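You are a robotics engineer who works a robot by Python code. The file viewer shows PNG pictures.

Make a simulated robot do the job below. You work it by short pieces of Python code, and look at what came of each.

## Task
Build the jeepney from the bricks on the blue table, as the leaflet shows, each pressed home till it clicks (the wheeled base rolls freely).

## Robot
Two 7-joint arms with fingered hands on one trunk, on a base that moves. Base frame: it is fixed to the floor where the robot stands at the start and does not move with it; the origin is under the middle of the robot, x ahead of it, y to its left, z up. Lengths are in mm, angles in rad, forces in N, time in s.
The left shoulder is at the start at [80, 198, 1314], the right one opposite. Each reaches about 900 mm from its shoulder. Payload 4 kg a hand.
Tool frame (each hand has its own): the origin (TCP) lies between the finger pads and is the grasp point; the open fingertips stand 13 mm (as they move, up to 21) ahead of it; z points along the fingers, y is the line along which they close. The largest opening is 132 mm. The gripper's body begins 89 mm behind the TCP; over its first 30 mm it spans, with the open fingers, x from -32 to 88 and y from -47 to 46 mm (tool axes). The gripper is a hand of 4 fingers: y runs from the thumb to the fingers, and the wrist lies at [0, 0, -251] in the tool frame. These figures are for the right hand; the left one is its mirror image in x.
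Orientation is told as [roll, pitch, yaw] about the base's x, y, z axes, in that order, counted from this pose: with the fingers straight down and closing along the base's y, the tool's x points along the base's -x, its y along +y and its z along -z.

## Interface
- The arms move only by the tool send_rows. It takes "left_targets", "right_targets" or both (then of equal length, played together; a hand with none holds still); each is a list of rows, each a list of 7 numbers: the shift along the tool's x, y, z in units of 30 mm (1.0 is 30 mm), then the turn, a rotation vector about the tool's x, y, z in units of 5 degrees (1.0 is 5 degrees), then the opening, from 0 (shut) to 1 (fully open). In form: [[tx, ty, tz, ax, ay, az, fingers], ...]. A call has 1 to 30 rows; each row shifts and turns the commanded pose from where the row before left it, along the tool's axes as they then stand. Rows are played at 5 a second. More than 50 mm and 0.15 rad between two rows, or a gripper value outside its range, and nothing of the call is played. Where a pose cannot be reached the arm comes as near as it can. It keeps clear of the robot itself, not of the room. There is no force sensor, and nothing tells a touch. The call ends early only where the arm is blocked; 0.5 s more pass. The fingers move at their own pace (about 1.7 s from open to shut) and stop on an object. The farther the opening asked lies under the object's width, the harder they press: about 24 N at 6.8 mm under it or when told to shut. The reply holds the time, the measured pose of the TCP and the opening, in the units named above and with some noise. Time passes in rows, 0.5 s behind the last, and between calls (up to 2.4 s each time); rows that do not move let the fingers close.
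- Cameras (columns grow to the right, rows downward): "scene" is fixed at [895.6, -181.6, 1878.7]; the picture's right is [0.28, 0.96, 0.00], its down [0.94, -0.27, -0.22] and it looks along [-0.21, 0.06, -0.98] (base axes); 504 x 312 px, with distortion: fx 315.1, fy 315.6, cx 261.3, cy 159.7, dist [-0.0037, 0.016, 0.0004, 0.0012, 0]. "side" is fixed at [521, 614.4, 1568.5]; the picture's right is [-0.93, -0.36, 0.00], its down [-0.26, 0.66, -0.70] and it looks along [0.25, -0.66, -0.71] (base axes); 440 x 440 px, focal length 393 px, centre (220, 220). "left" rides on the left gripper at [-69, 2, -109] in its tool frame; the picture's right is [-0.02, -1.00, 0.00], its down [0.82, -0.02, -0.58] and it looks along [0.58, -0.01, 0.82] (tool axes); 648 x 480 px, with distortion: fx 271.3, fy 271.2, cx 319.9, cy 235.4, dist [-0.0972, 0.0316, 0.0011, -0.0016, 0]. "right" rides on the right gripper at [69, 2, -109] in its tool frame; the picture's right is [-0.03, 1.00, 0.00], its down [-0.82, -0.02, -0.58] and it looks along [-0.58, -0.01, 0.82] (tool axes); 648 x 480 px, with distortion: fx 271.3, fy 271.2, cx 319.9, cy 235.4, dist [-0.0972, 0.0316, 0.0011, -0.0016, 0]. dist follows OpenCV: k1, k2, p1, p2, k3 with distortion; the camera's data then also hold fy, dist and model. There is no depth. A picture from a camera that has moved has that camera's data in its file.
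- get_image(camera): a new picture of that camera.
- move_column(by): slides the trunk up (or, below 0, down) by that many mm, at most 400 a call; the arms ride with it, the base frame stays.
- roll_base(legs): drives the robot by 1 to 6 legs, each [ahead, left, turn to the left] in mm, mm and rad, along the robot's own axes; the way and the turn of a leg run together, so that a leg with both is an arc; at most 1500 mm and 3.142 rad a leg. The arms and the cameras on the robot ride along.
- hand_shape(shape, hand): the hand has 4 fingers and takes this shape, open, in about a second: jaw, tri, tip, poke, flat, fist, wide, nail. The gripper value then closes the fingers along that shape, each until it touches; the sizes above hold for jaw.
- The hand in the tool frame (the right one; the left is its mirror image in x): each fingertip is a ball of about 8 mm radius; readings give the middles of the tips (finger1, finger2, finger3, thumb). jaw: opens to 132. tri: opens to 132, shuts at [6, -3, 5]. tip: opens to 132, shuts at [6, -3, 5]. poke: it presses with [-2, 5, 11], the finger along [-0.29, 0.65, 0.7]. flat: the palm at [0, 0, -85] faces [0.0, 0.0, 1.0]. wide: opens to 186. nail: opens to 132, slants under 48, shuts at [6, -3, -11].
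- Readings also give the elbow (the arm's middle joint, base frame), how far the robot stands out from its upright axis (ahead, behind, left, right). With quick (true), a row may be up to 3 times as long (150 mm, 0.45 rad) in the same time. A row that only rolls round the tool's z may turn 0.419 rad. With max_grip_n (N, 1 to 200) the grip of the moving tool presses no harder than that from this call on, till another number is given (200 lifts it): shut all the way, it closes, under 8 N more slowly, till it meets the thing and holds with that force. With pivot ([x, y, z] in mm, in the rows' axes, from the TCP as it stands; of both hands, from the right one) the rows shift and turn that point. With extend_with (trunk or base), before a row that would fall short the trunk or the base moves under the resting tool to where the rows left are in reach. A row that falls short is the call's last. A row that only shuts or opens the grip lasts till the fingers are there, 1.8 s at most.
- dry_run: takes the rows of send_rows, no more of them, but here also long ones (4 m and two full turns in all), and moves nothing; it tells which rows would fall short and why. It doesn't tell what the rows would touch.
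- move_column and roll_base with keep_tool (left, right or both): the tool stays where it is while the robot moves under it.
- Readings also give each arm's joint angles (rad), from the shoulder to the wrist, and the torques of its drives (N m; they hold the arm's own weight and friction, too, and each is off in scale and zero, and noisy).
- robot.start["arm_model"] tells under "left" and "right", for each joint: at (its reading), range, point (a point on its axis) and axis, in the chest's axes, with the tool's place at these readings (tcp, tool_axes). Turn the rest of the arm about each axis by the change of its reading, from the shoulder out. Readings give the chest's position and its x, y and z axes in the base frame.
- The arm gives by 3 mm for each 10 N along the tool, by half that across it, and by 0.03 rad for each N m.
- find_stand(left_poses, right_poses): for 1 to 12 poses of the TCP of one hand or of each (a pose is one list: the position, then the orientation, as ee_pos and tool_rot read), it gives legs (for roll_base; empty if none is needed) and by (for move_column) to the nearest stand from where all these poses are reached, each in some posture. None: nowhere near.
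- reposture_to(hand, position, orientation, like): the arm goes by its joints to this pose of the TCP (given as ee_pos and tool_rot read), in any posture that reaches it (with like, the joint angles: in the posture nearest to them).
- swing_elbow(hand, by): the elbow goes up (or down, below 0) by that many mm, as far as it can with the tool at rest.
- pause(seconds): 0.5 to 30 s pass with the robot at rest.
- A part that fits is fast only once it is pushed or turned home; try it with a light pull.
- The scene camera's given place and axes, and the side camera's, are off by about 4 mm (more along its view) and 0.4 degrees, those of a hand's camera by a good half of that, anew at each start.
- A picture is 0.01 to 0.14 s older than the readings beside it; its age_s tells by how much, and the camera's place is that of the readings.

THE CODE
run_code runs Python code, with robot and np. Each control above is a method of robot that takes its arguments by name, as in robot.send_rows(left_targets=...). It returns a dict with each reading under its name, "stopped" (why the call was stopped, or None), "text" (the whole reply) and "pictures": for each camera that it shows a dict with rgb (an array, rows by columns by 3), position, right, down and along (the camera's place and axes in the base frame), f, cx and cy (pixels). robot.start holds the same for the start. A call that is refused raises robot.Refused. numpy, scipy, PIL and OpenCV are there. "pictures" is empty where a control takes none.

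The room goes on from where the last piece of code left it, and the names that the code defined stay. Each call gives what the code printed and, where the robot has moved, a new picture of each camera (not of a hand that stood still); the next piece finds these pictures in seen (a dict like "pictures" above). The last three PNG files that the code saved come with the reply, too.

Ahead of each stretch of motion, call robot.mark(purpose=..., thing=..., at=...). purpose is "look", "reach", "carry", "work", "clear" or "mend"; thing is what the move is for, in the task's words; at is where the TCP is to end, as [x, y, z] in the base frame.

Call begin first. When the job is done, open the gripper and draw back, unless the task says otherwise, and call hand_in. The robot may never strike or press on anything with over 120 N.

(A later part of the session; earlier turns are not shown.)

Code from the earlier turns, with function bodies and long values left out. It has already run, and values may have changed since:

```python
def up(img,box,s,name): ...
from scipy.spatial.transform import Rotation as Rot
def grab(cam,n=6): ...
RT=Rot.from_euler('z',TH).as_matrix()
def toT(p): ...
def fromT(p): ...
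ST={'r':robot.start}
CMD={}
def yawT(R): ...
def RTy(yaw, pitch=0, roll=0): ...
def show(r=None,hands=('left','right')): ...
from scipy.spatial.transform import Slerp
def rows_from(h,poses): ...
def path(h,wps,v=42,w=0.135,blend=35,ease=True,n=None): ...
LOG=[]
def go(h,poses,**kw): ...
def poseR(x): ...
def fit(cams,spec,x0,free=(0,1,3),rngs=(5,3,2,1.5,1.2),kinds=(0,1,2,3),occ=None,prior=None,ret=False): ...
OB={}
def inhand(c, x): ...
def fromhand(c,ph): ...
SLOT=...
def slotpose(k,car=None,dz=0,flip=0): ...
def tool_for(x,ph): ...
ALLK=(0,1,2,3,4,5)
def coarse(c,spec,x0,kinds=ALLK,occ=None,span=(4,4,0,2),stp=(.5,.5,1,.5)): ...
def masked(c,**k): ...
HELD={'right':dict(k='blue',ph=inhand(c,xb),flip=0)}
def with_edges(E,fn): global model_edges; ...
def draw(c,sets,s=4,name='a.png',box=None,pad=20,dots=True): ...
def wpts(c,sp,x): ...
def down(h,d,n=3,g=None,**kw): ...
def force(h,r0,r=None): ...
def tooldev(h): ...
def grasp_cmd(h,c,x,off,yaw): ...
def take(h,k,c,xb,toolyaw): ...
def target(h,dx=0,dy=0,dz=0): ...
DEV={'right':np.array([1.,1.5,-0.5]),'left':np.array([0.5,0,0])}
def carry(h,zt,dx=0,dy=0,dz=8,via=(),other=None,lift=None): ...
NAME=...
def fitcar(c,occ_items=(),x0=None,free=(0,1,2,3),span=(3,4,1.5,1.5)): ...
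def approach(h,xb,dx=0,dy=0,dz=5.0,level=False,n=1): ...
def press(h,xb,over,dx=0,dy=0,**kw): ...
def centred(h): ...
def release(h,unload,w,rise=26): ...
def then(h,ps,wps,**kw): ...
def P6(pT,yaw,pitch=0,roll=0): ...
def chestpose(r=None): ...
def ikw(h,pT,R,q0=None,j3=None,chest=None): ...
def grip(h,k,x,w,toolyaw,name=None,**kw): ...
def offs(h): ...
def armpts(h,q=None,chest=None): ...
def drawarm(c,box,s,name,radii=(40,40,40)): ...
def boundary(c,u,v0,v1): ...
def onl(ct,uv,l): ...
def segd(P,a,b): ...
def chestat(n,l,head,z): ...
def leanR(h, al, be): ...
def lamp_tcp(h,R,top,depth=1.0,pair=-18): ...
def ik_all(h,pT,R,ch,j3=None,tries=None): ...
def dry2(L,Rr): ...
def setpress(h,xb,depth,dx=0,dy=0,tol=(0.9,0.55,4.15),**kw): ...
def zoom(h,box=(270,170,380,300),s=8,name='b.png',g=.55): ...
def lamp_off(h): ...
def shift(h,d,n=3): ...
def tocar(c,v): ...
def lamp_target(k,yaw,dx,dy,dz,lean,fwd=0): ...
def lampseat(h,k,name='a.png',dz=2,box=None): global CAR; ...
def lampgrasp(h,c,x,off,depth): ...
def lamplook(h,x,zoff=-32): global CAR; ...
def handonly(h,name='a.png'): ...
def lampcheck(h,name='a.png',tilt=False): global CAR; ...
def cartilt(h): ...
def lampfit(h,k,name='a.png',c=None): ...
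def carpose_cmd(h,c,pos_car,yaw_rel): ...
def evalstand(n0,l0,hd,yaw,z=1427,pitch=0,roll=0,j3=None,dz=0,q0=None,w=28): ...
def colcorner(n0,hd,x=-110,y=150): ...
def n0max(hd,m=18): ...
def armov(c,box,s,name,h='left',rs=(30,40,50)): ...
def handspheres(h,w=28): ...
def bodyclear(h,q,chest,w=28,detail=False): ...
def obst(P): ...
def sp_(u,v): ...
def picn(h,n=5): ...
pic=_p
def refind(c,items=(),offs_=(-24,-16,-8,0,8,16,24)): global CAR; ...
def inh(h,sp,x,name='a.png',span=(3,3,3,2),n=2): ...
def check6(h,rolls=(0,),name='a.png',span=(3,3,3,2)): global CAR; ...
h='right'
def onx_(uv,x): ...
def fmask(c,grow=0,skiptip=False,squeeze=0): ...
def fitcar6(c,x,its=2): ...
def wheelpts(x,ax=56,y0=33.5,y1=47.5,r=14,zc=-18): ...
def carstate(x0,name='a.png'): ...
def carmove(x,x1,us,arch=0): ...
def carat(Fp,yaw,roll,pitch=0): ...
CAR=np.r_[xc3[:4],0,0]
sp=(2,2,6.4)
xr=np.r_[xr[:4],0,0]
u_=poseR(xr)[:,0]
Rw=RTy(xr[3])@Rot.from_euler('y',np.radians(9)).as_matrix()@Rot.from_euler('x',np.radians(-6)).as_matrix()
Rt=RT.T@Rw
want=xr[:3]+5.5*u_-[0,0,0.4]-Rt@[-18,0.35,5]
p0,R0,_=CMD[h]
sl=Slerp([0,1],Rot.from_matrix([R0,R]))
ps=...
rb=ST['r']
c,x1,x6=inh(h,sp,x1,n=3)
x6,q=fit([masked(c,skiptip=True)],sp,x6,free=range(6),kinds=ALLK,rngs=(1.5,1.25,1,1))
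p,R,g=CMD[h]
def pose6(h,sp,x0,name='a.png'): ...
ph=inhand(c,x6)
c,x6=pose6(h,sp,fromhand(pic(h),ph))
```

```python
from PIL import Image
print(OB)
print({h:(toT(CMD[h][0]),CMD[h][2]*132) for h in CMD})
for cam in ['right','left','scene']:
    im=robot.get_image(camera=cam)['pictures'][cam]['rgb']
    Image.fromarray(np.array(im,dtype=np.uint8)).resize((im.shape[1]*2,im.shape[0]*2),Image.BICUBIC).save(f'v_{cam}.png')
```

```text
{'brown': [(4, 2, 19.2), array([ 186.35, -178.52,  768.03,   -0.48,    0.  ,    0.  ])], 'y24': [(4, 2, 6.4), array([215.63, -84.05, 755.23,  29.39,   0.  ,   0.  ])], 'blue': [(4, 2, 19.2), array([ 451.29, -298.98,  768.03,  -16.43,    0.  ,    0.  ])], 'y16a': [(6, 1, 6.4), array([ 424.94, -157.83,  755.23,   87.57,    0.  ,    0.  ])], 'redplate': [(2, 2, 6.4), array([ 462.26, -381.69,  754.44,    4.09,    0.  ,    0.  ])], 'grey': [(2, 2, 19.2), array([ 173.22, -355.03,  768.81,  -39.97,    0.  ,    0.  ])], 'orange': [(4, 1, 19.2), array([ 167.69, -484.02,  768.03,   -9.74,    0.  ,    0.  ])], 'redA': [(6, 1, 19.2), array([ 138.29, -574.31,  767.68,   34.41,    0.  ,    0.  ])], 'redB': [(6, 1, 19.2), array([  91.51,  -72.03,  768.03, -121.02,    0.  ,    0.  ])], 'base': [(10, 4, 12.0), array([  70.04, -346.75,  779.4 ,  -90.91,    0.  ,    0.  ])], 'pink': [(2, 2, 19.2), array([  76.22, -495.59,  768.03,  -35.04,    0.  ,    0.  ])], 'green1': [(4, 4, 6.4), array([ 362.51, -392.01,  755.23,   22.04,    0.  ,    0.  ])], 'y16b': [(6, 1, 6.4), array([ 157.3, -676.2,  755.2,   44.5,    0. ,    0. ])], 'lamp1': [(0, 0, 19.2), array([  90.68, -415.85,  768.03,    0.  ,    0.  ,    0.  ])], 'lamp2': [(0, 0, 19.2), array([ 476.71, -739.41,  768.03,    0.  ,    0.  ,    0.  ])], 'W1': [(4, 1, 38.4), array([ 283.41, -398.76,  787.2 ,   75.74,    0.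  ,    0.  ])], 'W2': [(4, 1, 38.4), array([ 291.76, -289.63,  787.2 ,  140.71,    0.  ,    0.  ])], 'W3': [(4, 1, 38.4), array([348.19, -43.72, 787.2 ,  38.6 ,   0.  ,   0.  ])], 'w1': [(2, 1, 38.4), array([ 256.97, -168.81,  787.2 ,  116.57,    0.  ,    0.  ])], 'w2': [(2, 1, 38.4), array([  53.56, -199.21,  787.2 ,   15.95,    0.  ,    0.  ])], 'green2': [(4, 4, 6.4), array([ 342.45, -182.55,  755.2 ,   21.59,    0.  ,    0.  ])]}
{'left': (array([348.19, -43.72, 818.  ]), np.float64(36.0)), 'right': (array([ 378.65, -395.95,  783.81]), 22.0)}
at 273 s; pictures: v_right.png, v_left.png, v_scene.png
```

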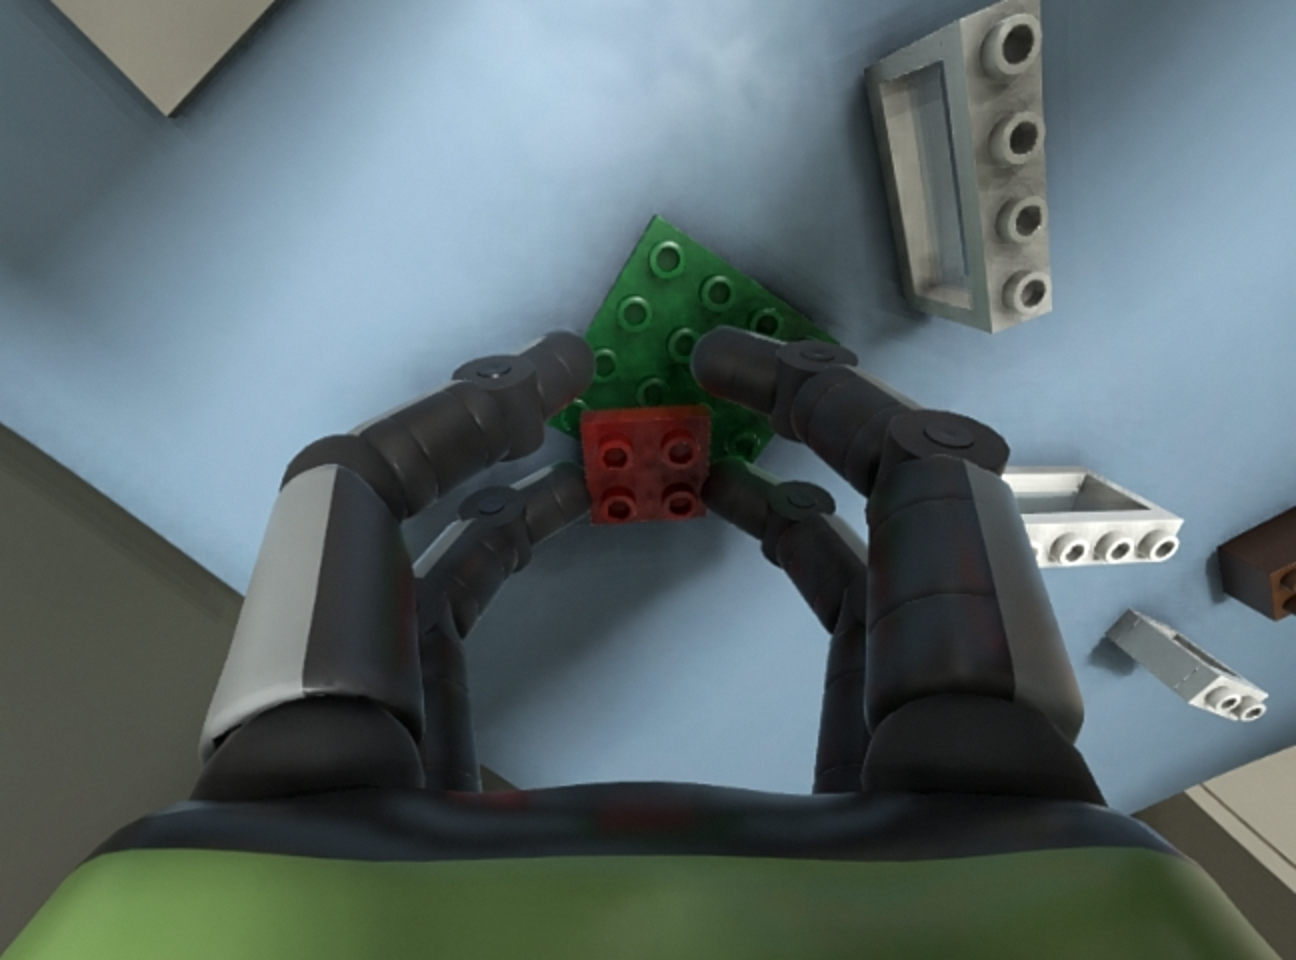

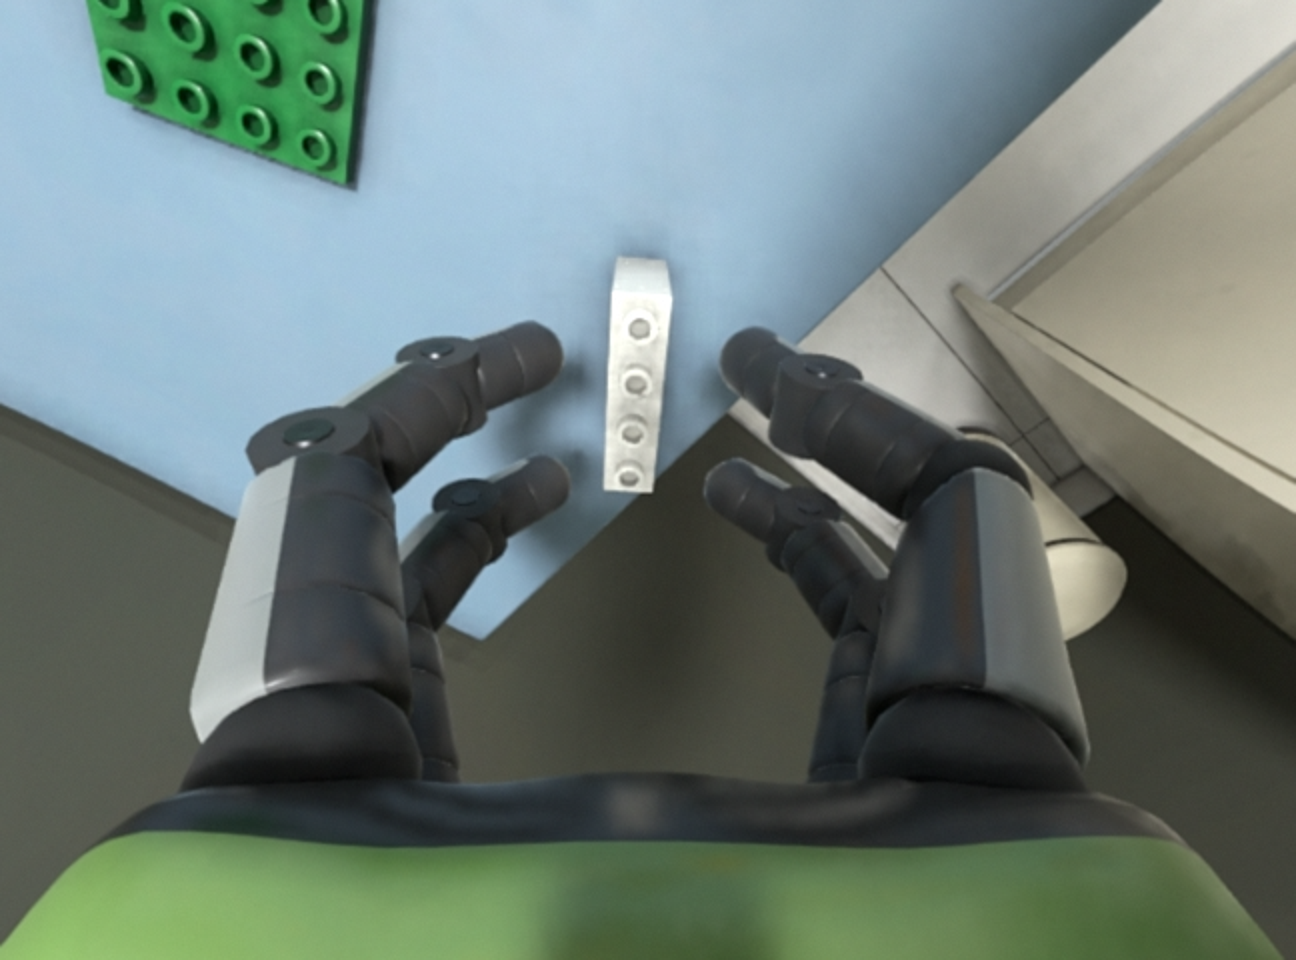

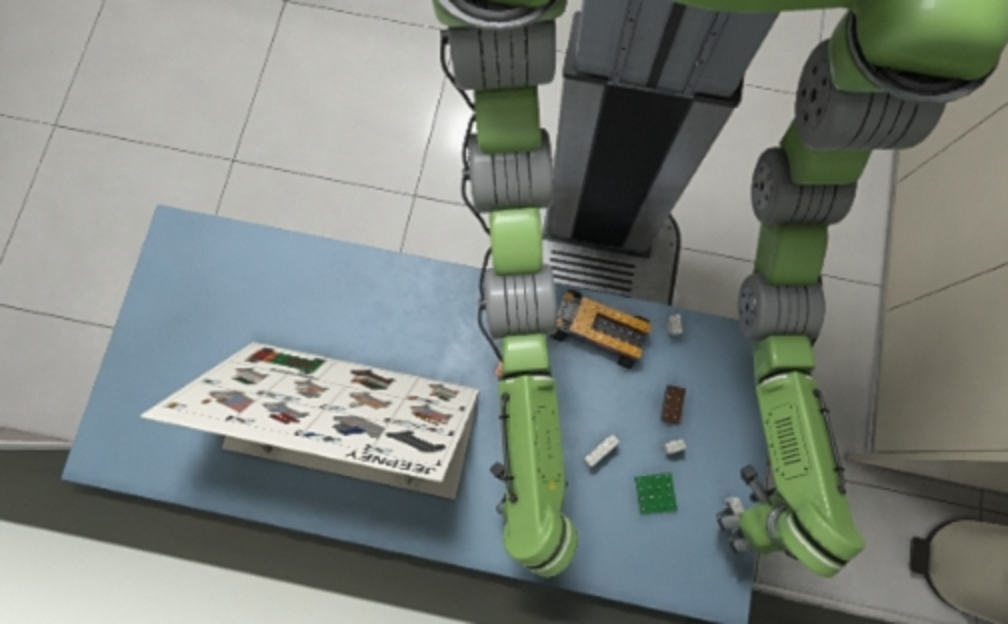

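```python
c,x6=pose6('right',SLOT['redplate'][0],x6)
take('right','redplate',c,x6,79)
print(HELD['right'], DEV)
h='right'
p,R=tool_for(target(h,2,0,12),HELD[h]['ph']); print(toT(p),yawT(R))
a=toT(CMD[h][0]); 
wps=[(fromT([a[0]-2,a[1],822]),None,None),(fromT([200,-395,838]),R,None),(np.r_[p[:2]-(RT@DEV[h])[:2],842],R,None),(p-RT@DEV[h],R,None)]
ps=path(h,wps,v=34,blend=30)
for q in ps: print(toT(q[0]).round(1),np.round(yawT(q[1]),1))
print(robot.dry_run(right_targets=rows_from(h,ps))['text'])
```

```text
[ 383.63 -385.59  779.23   57.17    2.73    8.39] (185, 212, 0.22) [-11.76   1.45   3.85] w 22.2
tips in part [array([-29.9,  18.3,   0.1]), array([ 7. , 21.1, -1. ]), array([  5.5, -22.9,  -3.4]), array([-30.6, -18.6,  -2.2])]
flip (np.float64(0.6054328125784423), 180)
{'k': 'redplate', 'ph': (array([-11.76,   1.45,   3.85]), array([[-1.  ,  0.01,  0.01],
       [ 0.01,  1.  ,  0.06],
       [-0.01,  0.06, -1.  ]])), 'flip': 180} {'right': array([0., 0., 0.]), 'left': array([ 0. , -0.5, -1. ])}
[  67.14 -404.69  820.74] [ 3.28  0.77 78.39]
[ 377.7 -395.9  801.4] [ 6.1  9.2 56.4]
[ 364.5 -395.9  822.3] [ 6.   8.6 57.8]
[ 333.3 -395.7  825.9] [ 5.7  7.1 61.8]
[ 301.4 -395.5  828.8] [ 5.3  5.5 65.8]
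[ 269.5 -395.4  831.7] [ 4.8  4.  69.7]
[ 237.6 -395.2  834.6] [ 4.1  2.5 73.7]
[ 205.7 -395.4  837.2] [ 3.4  1.  77.7]
[ 173.7 -396.9  838.8] [ 3.3  0.8 78.4]
[ 141.8 -399.2  839.8] [ 3.3  0.8 78.4]
[ 109.8 -401.6  840.7] [ 3.3  0.8 78.4]
[  77.9 -403.9  841.7] [ 3.3  0.8 78.4]
[  67.1 -404.7  830.4] [ 3.3  0.8 78.4]
[  67.1 -404.7  820.7] [ 3.3  0.8 78.4]
every row is in reach
right fingertips at the last pose, as now bent (base frame): [[643.0, -51.0, 817.0], [663.0, -22.0, 816.0], [697.0, -49.0, 813.0], [671.0, -75.0, 815.0]]
at 273 s; pictures: scene, side, a.png
```

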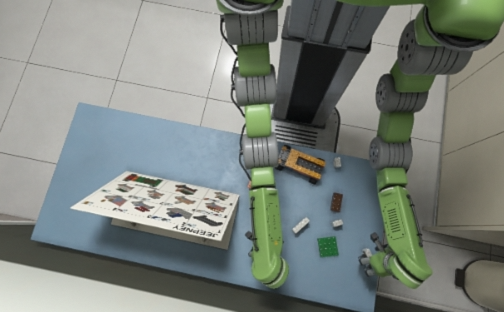

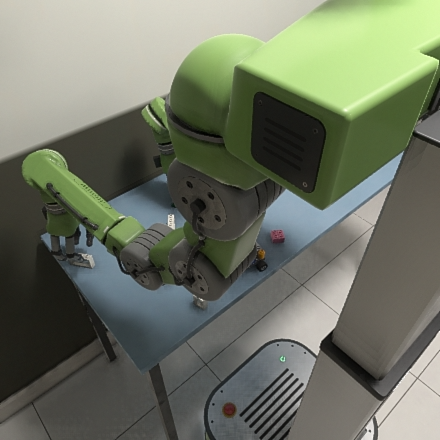

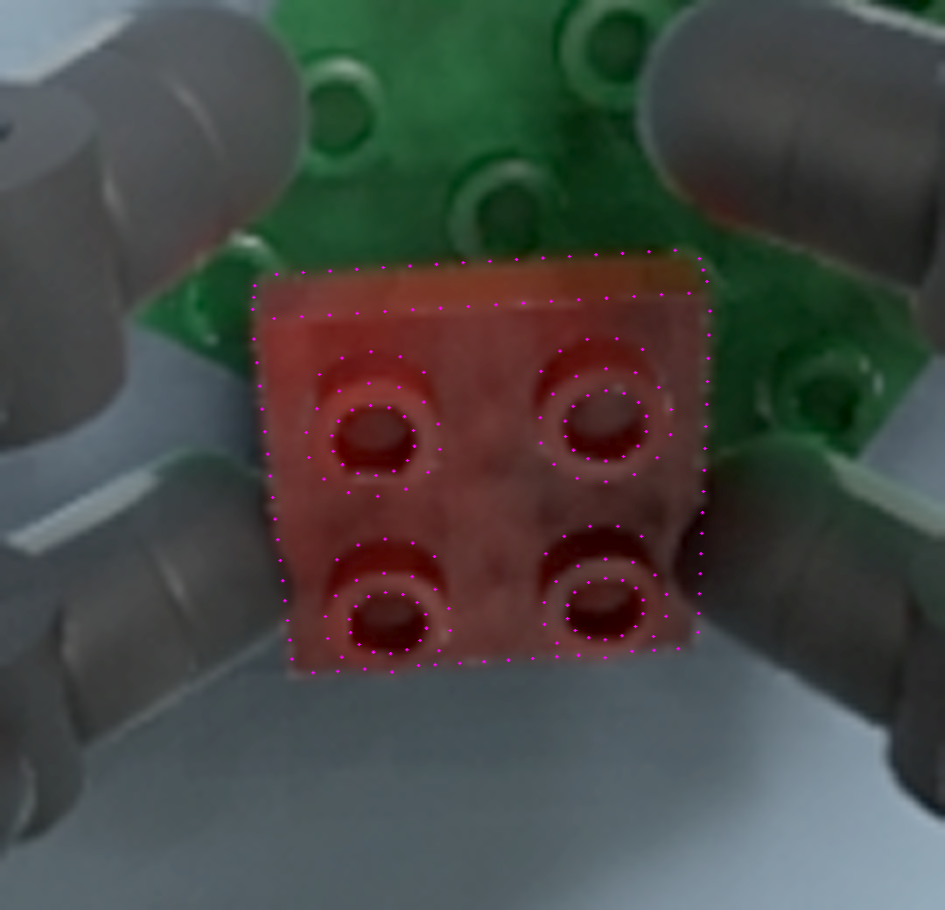

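```python
robot.mark(purpose='carry',thing=NAME['redplate'],at=ps[-1][0].tolist())
r=go('right',ps); print(r['clock'],r['stopped'],r['right_gripper_width'])
c=pic('right'); xh=fromhand(c,HELD['right']['ph'])
refind(c,[(SLOT['redplate'][0],xh)],offs_=(-8,0,8))
xb=check6('right')
```

```text
275.8 None 22.2
refind [(1.58, -8), (1.58, 0), (1.18, 8)] [  79.81 -327.91  779.84 -100.87]
part [  68.96 -392.83  817.1    78.46    1.24   -0.31] (179, 212, 0.19) in hand [-12.15   0.68   4.01] | car [  79.81 -327.85  779.79 -100.87] (1132, 1522, 0.23)
BOTTOM OFF x 1.91 y 1.56 up 11.55 yaw -0.67 roll 1.2 pitch -0.3
at 276 s; pictures: scene, right, side, a.png
```

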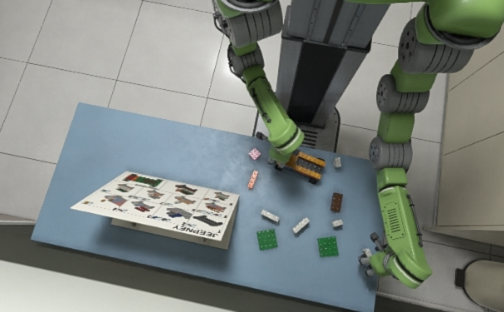

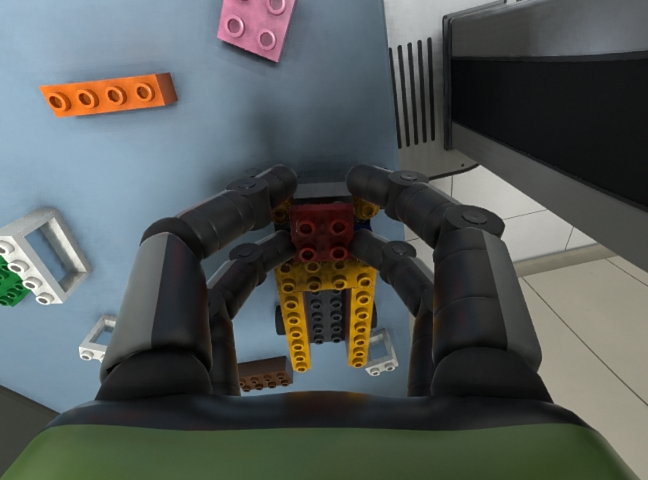

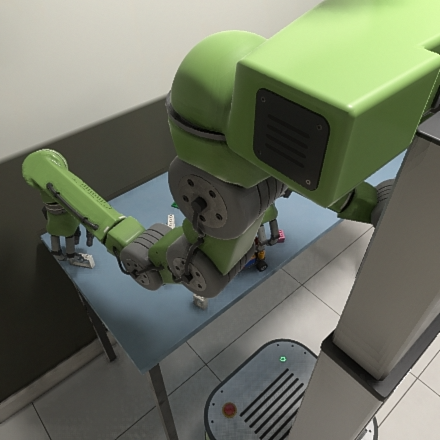

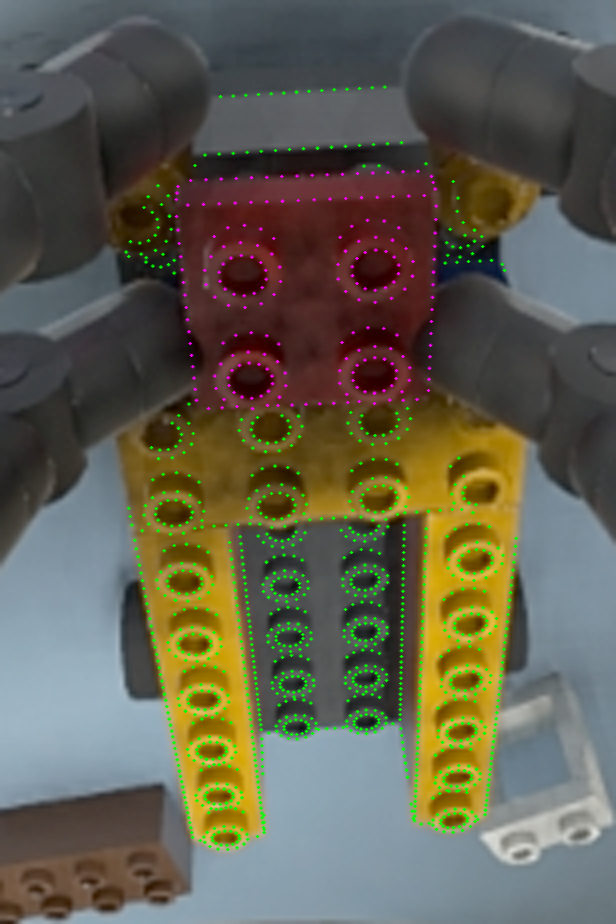

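```python
r=approach('right',xb,dx=0.7,dy=0,dz=5.5,level=True,n=2)
xb=check6('right')
def tipscar(c):
    return [(poseR(CAR).T@(c['tcp']+c['Rt']@t-CAR[:3])).round(1).tolist() for t in np.array(c['tips'])]
print(tipscar(HELD['right']['c']))
```

```text
part [  66.75 -391.16  812.26   79.4     0.1    -0.35] (185, 212, 0.17) in hand [-12.16   0.75   3.94] | car [  79.26 -327.93  781.41 -100.79] (1161, 1527, 0.23)
BOTTOM OFF x 0.46 y -0.41 up 5.16 yaw 0.19 roll 0.1 pitch -0.3
[[95.1, -19.0, 30.7], [58.5, -21.0, 29.7], [59.1, 21.8, 28.0], [94.5, 18.8, 29.7]]
at 277 s; pictures: scene, right, side, a.png
```

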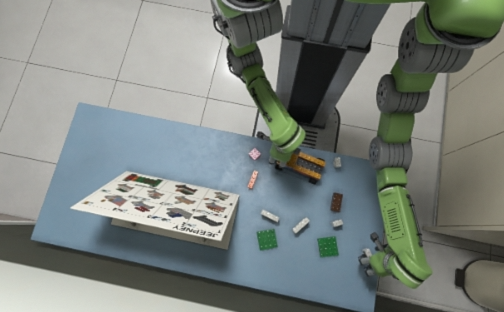

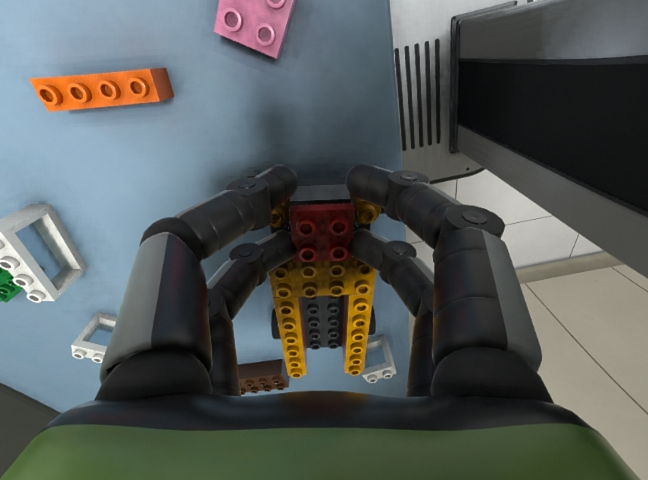

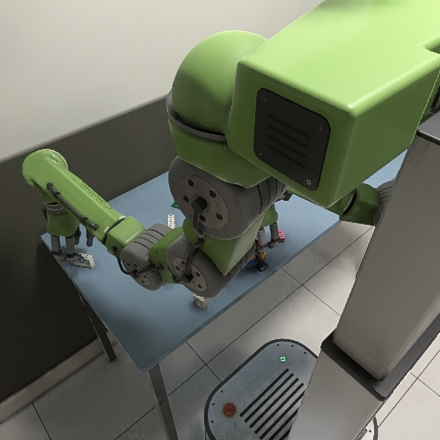

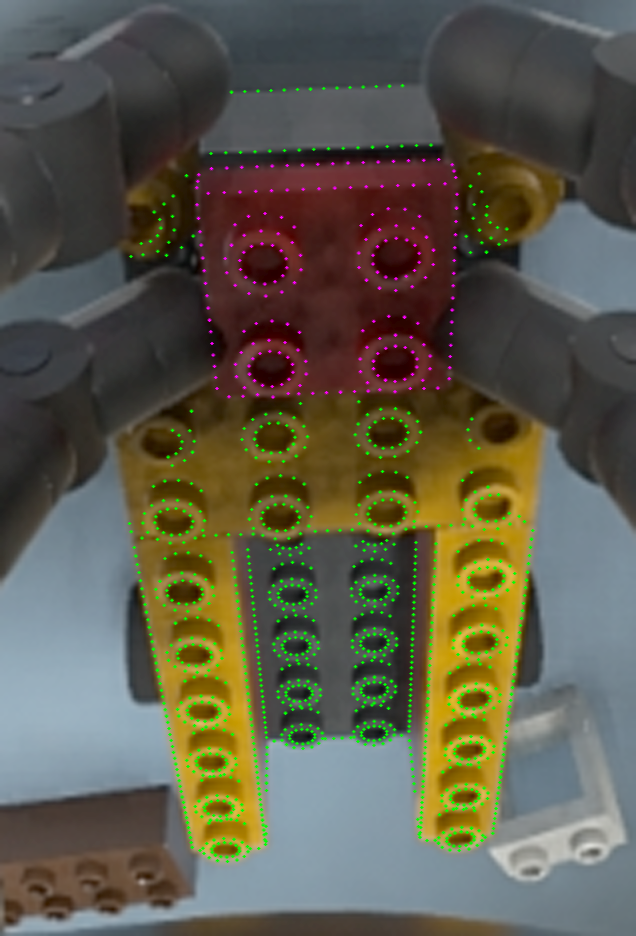

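```python
r0=ST['r']; r=press('right',xb,0,dx=0.2,dy=0); print('F',force('right',r0),r['right_fingertips'])
xb=check6('right'); print(tipscar(HELD['right']['c']))
```

```text
F 3.3 [[18.4, 19.3, 5.2], [-18.2, 21.3, 5.6], [-18.2, -20.5, 4.6], [17.8, -18.5, 4.8]]
part [  67.62 -391.6   809.05   78.88   -0.12    2.11] (185, 212, 0.19) in hand [-12.14   0.91   3.02] | car [  80.07 -328.42  779.32 -101.08] (1176, 1527, 0.23)
BOTTOM OFF x 0.67 y -0.04 up 4.04 yaw -0.04 roll -0.1 pitch 2.1
[[95.0, -18.4, 28.5], [58.4, -20.5, 27.7], [58.4, 21.3, 27.2], [94.4, 19.3, 27.6]]
at 278 s; pictures: scene, side, a.png
```

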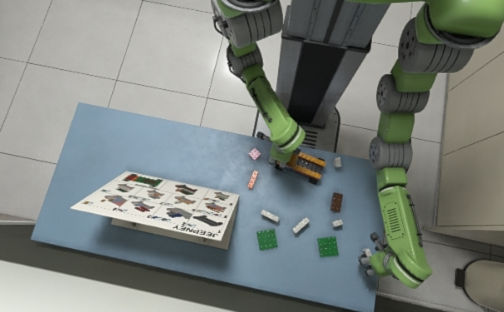

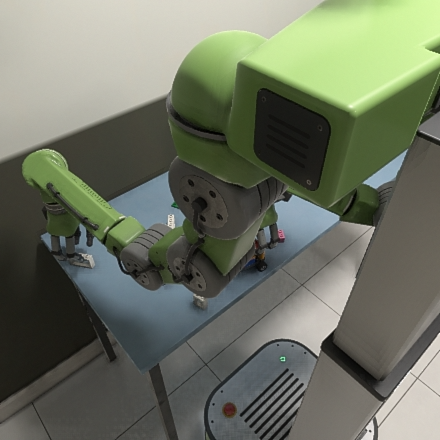

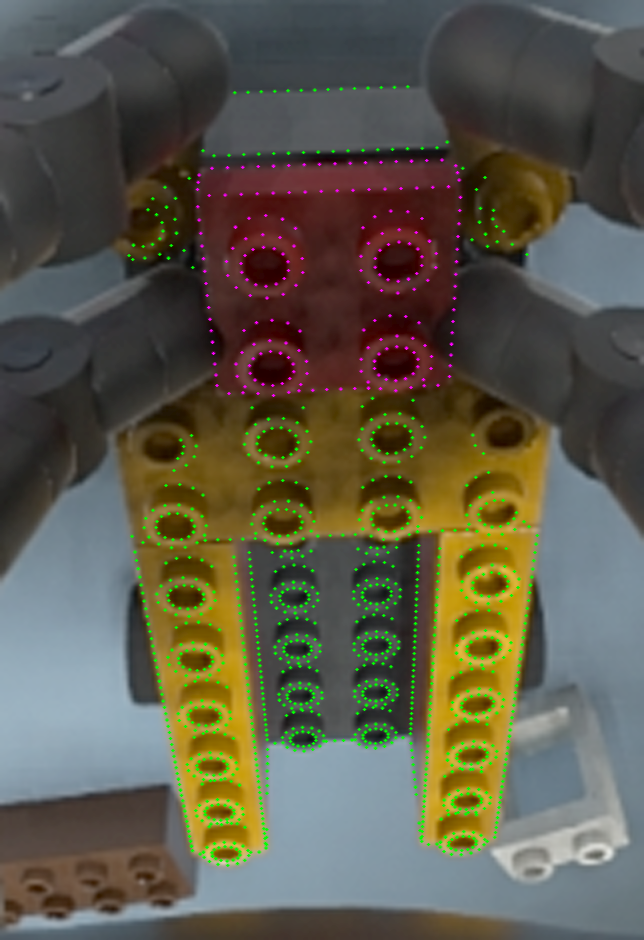

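```python
r=shift('right',[-0.7,0,-3.5]); print('F',force('right',r0),r['right_fingertips'])
xb=check6('right'); print(tipscar(HELD['right']['c']))
```

```text
F 7.3 [[18.4, 19.3, 5.2], [-18.2, 21.3, 5.6], [-18.9, -19.4, 5.4], [17.8, -18.5, 4.8]]
part [  67.31 -389.81  809.31   78.83   -0.27    6.77] (177, 209, 0.2) in hand [-12.88   0.99   2.17] | car [  79.54 -327.42  781.21 -101.07] (1186, 1526, 0.21)
BOTTOM OFF x 0.38 y 0.01 up 2.42 yaw -0.10 roll -0.3 pitch 6.8
[[95.0, -18.3, 25.9], [58.4, -20.4, 25.1], [57.6, 20.2, 24.0], [94.3, 19.4, 25.1]]
at 279 s; pictures: scene, side, a.png
```

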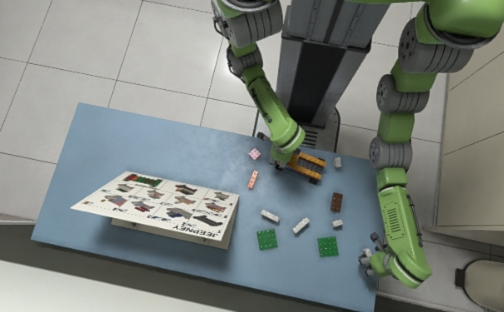

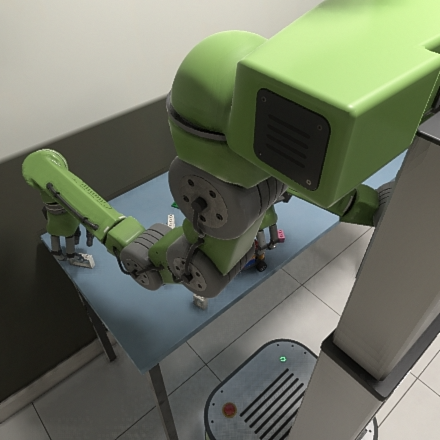

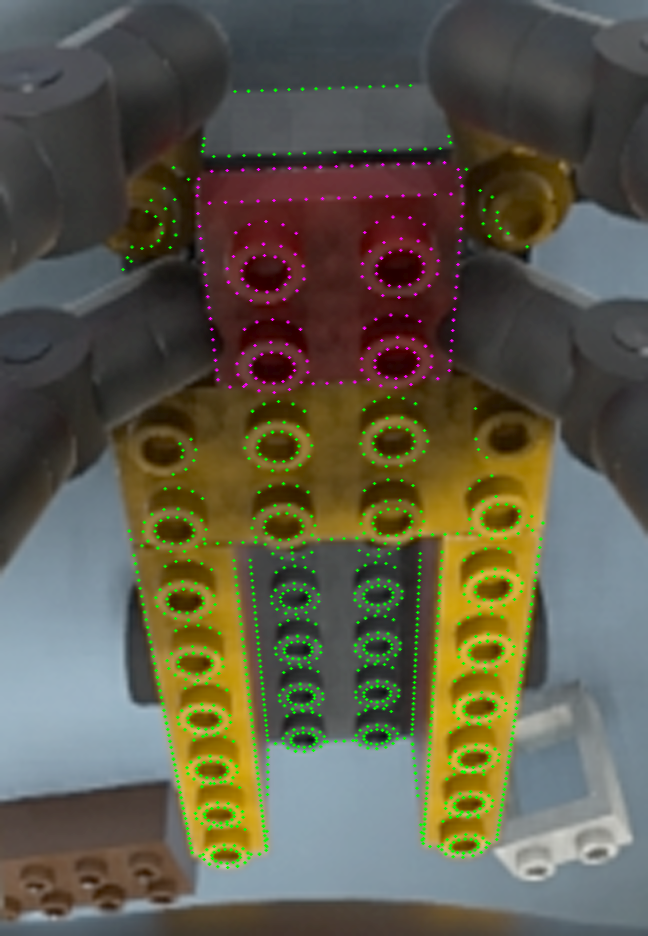

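```python
h='right'; p,R,g=CMD[h]
ex=RT@poseR(CAR)[:,0]
robot.mark(purpose='work',thing=NAME['redplate'],at=(p+ex*5+[0,0,25]).tolist())
ps=[(p+[0,0,3],R,g),(p+[0,0,3],R,34/132),(p+[0,0,11],R,34/132),(p+[0,0,23]+ex*2.5,R,30/132),(p+[0,0,26]+ex*5,R,14/132),(p+[0,0,26]+ex*5,R,0)]
r=go(h,ps); print(r['clock'],r['right_gripper_width'],r['right_fingertips'])
c=picn(h,3); sp=SLOT['redplate'][0]
refind(c,[(sp,xb)],offs_=(-8,0,8))
cm=masked(c,grow=1); x0=slotpose('redplate',flip=180,dz=2.4); x0[5]=6
x=coarse(cm,sp,x0,span=(2,2,2,2)); x,q=fit([cm],sp,x,free=range(6),kinds=ALLK,rngs=(1.5,1.25,1,1)); print(x,q,poseR(CAR).T@(x[:3]-slotpose('redplate')[:3]))
print(tipscar(c)); draw(cm,[wpts(c,sp,x)],s=7,pad=40)
```

```text
285.7 23.6 [[18.5, 2.1, -2.8], [-18.6, 21.3, 4.6], [-17.7, -19.9, 3.7], [18.6, -8.7, -0.5]]
refind [(0.72, 8), (0.7, -8), (0.67, 0)] [  77.19 -338.33  782.18 -101.63]
[  63.49 -402.73  821.35   80.11    9.32    6.97] (26, 212, 0.27) [ 2.2  -0.44 12.97]
[[87.4, -0.0, 52.5], [50.7, -19.9, 45.4], [51.0, 21.3, 45.0], [87.4, 10.7, 49.9]]
at 286 s; pictures: scene, right, side, a.png
```

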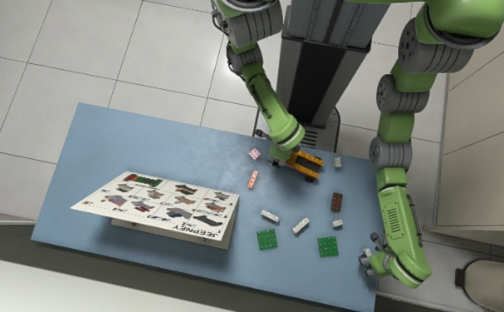

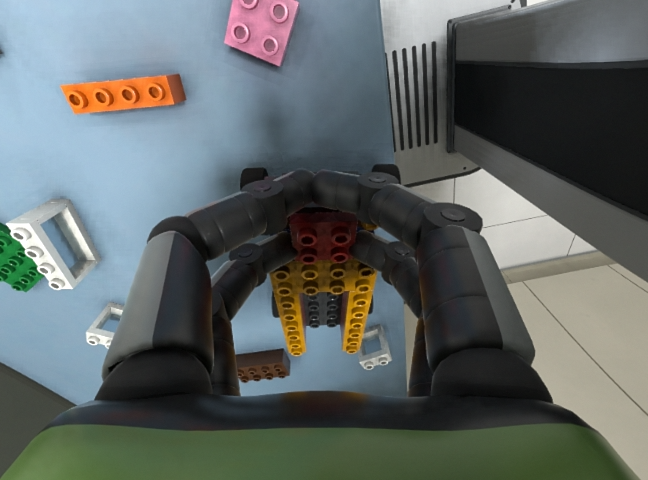

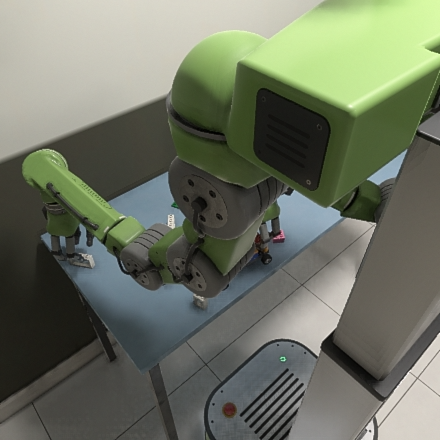

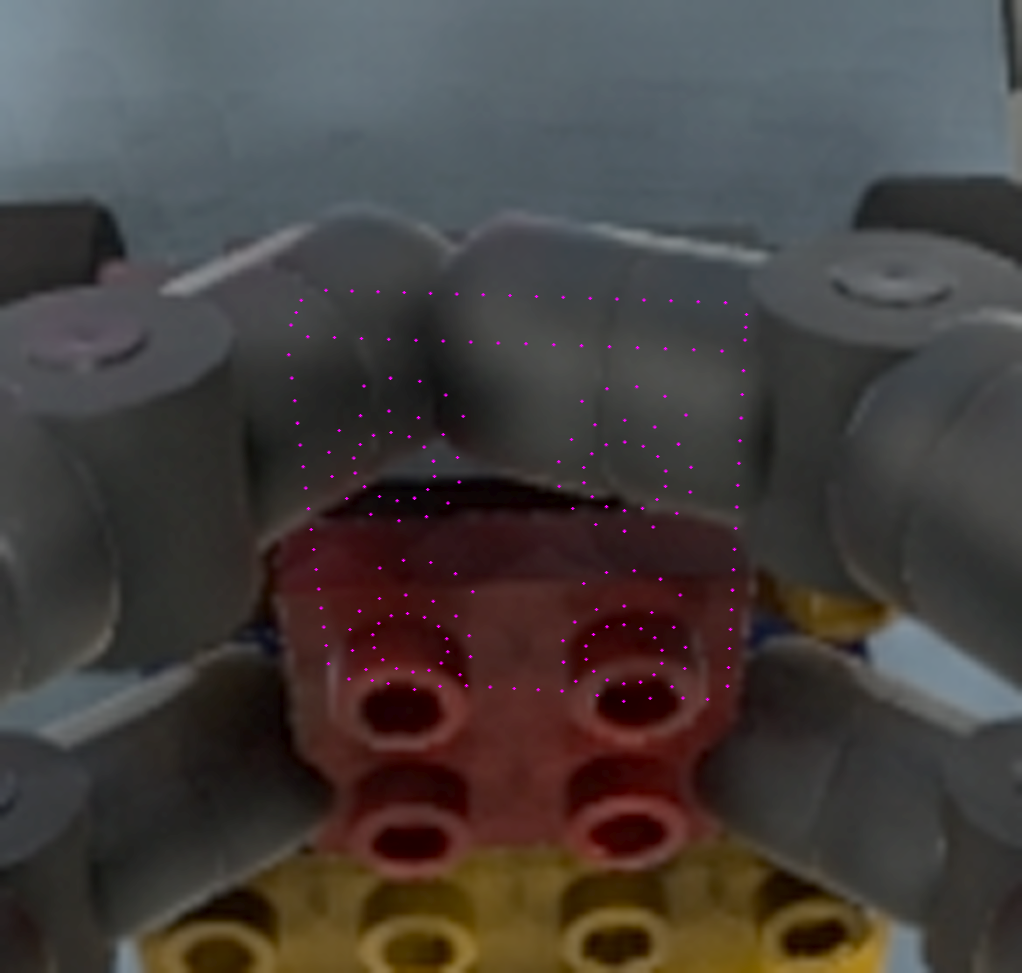

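```python
CAR_before=np.array([79.54,-327.42,781.21,-101.07,0,0])
up(c['rgb'],(220,150,430,380),5,'b.png')
s=grab('side'); up(s['rgb'],(230,200,310,290),10,'c.png')
s=grab('scene'); up(s['rgb'],(250,120,350,200),10,'d.png')
print(LOG[-1][1]['text'])
```

```text
clock: 285.7
left_ee_pos: [1085.0, 138.7, 816.2]
left_tool_rot: [0.001, -0.002, -2.957]
left_gripper_width: 35.5
left_shape: jaw
left_fingertips: [[-17.9, 26.3, 4.3], [17.8, 25.7, 6.3], [17.8, -25.4, 4.8], [-19.2, -26.2, 4.9]]
left_joint angles: [0.192, 0.213, 0.478, 1.197, 2.22, 2.417, 1.117]
left_joint torques: [0.89, 14.78, 13.76, 8.86, -0.03, 0.04, -0.09]
left_elbow: [795.5, 221.8, 1005.9]
right_ee_pos: [666.7, -50.3, 831.4]
right_tool_rot: [0.037, 0.019, 0.893]
right_gripper_width: 23.6
right_shape: jaw
right_fingertips: [[18.5, 2.1, -2.8], [-18.6, 21.3, 4.6], [-17.7, -19.9, 3.7], [18.6, -8.7, -0.5]]
right_joint angles: [-0.604, -0.803, 0.894, 1.88, 2.018, 2.684, -0.323]
right_joint torques: [-0.5, 2.55, 8.86, 7.07, 0.22, 0.15, -0.03]
right_elbow: [383.6, -89.8, 997.7]
right joints allow a turn about the tool's z of: [3.491, -2.967]
trunk travel left (down, up): [-688.0, 152.0]
robot x, y, heading: [469.0, 129.2, -0.475]
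stands out: [605.0, 275.0, 354.0, 347.0]
chest position: [472.0, 131.9, 1277.9]
chest axes: [[0.8892, -0.4574, -0.0016], [0.4574, 0.8892, -0.0003], [0.0016, -0.0005, 1.0]]
at 291 s; pictures: b.png, c.png, d.png
```

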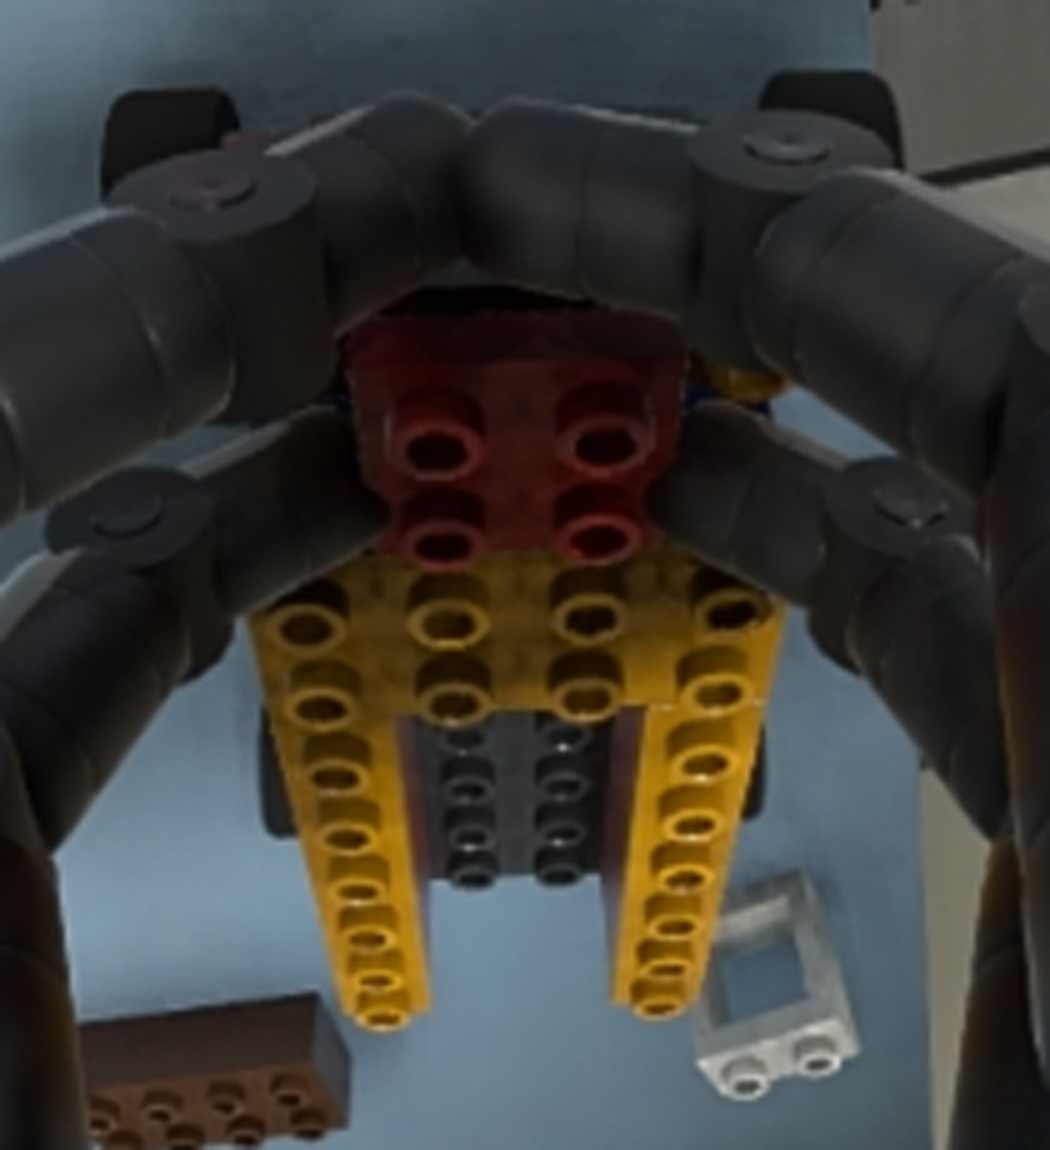

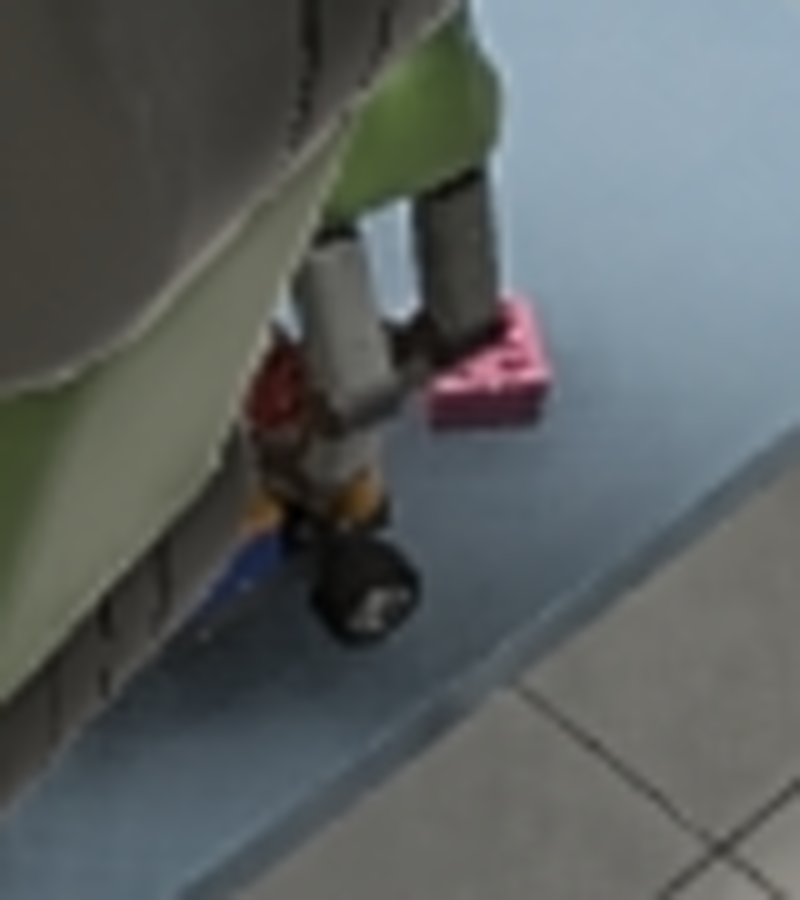

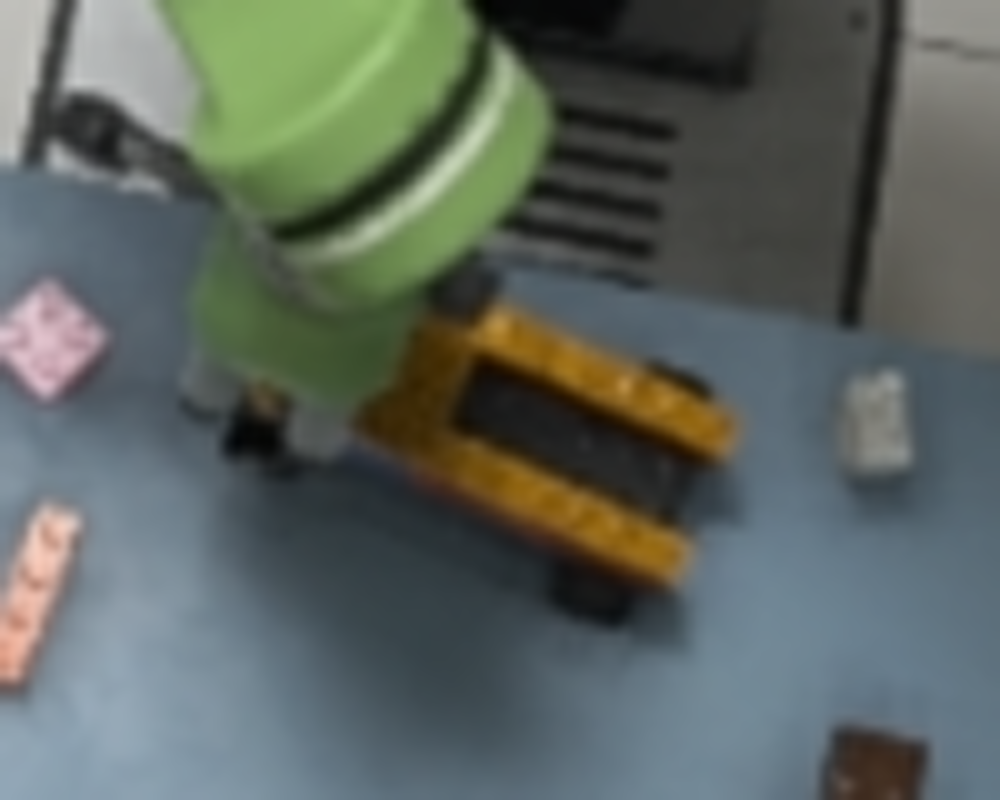

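```python
c=picn('right',3)
res=[]
for pit in (-8,-10,-12):
  for dx in (0,4,8):
    x0=CAR_before.copy(); x0[5]=pit; x0[:3]+=poseR(CAR_before)@[dx+2,0,64*np.sin(np.radians(-pit))]
    x,q,E,cB=fitcar6(c,x0); res.append((q[0]/q[1]/q[2]**.5,x,q,E))
res.sort(key=lambda t:-t[0])
for t in res[:4]: print(round(t[0],2),t[1],t[2])
_,xc,q,E=res[0]
cm=masked(c,skiptip=True); x0=fromhand(c,HELD['right']['ph']); rr=[]
for dp in (0,5,10,15):
    x=x0.copy(); x[5]+=dp; x=coarse(cm,sp,x,span=(3,3,3,2)); x,q=fit([cm],sp,x,free=range(6),kinds=ALLK,rngs=(2,1.5,1.25,1,1)); rr.append((q[0]/q[1]/q[2],x,q))
_,xp,q=max(rr,key=lambda t:t[0]); print('plate',xp,q,'in hand',inhand(c,xp)[0])
print('plate in car',poseR(xc).T@(xp[:3]-xc[:3]), np.degrees(Rot.from_matrix(poseR(xc).T@poseR(xp)).as_euler('xyz')))
print('tips in car',[(poseR(xc).T@(c['tcp']+c['Rt']@t-xc[:3])).round(1).tolist() for t in np.array(c['tips'])])
for w in ([64,40,0],[64,-40,0],[-64,40,0],[-64,-40,0]): print(w,(xc[:3]+poseR(xc)@w).round(1))
draw(cB,[wpts(c,sp,xp),E[0]@poseR(xc).T+xc[:3]])
```

```text
1.3 [  77.86 -335.76  792.   -101.41    0.21  -10.55] (1071, 1616, 0.26)
1.3 [  77.86 -335.76  792.   -101.41    0.21  -10.55] (1071, 1616, 0.26)
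1.3 [  77.86 -335.76  792.   -101.41    0.21  -10.55] (1071, 1616, 0.26)
0.9 [  80.52 -321.53  789.23 -101.66   -0.12   -9.55] (902, 1597, 0.39)
plate [  66.28 -392.65  831.79   78.61   -0.54   17.35] (146, 208, 0.23) in hand [-13.11   1.3    0.28]
plate in car [64.37  0.02 28.49] [  -0.33    6.8  -179.95]
tips in car [[96.1, -0.4, 26.3], [58.5, -20.2, 25.8], [59.0, 21.0, 25.2], [95.6, 10.3, 23.7]]
[64, 40, 0] [ 104.6 -405.3  803.9]
[64, -40, 0] [  26.2 -389.5  803.6]
[-64, 40, 0] [ 129.5 -282.   780.4]
[-64, -40, 0] [  51.1 -266.2  780.1]
at 293 s; pictures: a.png
```

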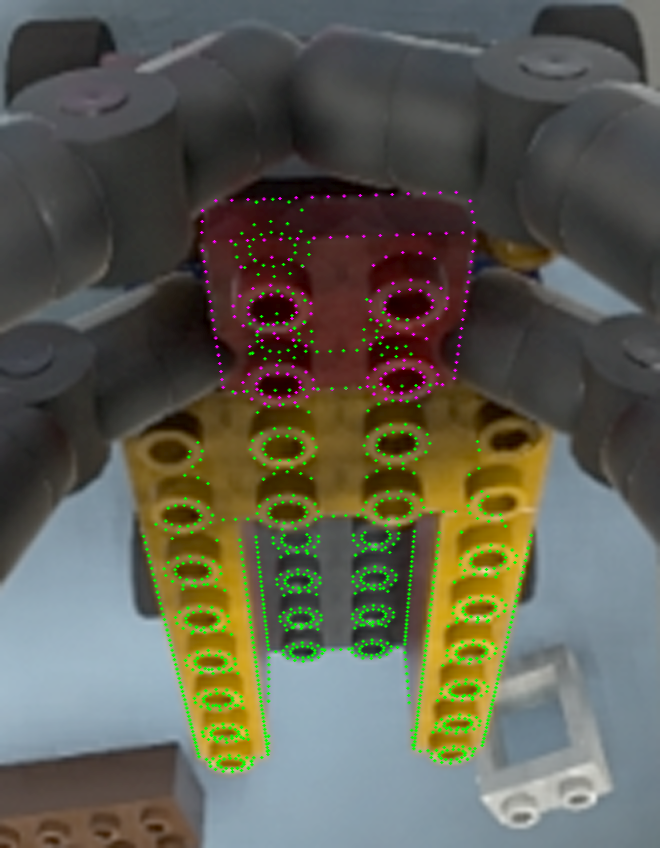

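```python
h='right'; p,R,g=CMD[h]
piv=fromT(xc[:3]+poseR(xc)@[-64,0,0]); ps=[]
for s,dz in ((.15,2.5),(.45,8),(.8,14.5),(1,20),(1,23),(1,24.5)):
    Q=Rot.from_euler('z',np.radians(6*s)).as_matrix(); q=piv+Q@(p-piv); ps.append((q-[0,0,dz],Q@R,g))
ps.append((ps[-1][0],ps[-1][1],g)); ps.append((ps[-1][0],ps[-1][1],52/132))
robot.mark(purpose='mend',thing='wheeled base',at=ps[-1][0].tolist())
r=go(h,ps); print(r['clock'],r['right_gripper_width'],r['right_fingertips'])
c=picn(h,3)
CAR=np.r_[toT(piv)[:2]+64*np.array([np.cos(np.radians(-95.4)),np.sin(np.radians(-95.4))]),780.3,-95.4,0,0]; CAR[:3]+=poseR(CAR)@[-5,0,0]
refind(c,[(sp,slotpose('redplate',dz=2.5))],offs_=(-12,-6,0,6,12))
cm=masked(c,grow=1); x0=slotpose('redplate',flip=180,dz=2.6); x0[5]=6
x=coarse(cm,sp,x0,span=(2,2,2,2)); x,q=fit([cm],sp,x,free=range(6),kinds=ALLK,rngs=(1.5,1.25,1,1)); print(x,q,poseR(CAR).T@(x[:3]-slotpose('redplate')[:3]))
print(tipscar(c)); draw(cm,[wpts(c,sp,x)],s=7,pad=40)
```

```text
295.9 51.4 [[16.7, 33.7, 5.3], [-17.6, 33.6, 4.8], [-18.2, -35.0, 5.1], [17.9, -34.5, 5.1]]
refind [(1.91, 0), (1.9, 6), (1.88, -6), (1.47, -12)] [  84.28 -333.55  779.91  -95.57]
[  77.95 -397.19  808.6    84.43   -0.28    7.53] (196, 209, 0.21) [ 0.   -0.06  2.99]
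[[93.1, -32.4, 24.8], [58.8, -32.6, 24.7], [57.7, 36.0, 22.1], [93.8, 35.8, 22.8]]
at 296 s; pictures: scene, right, side, a.png
```

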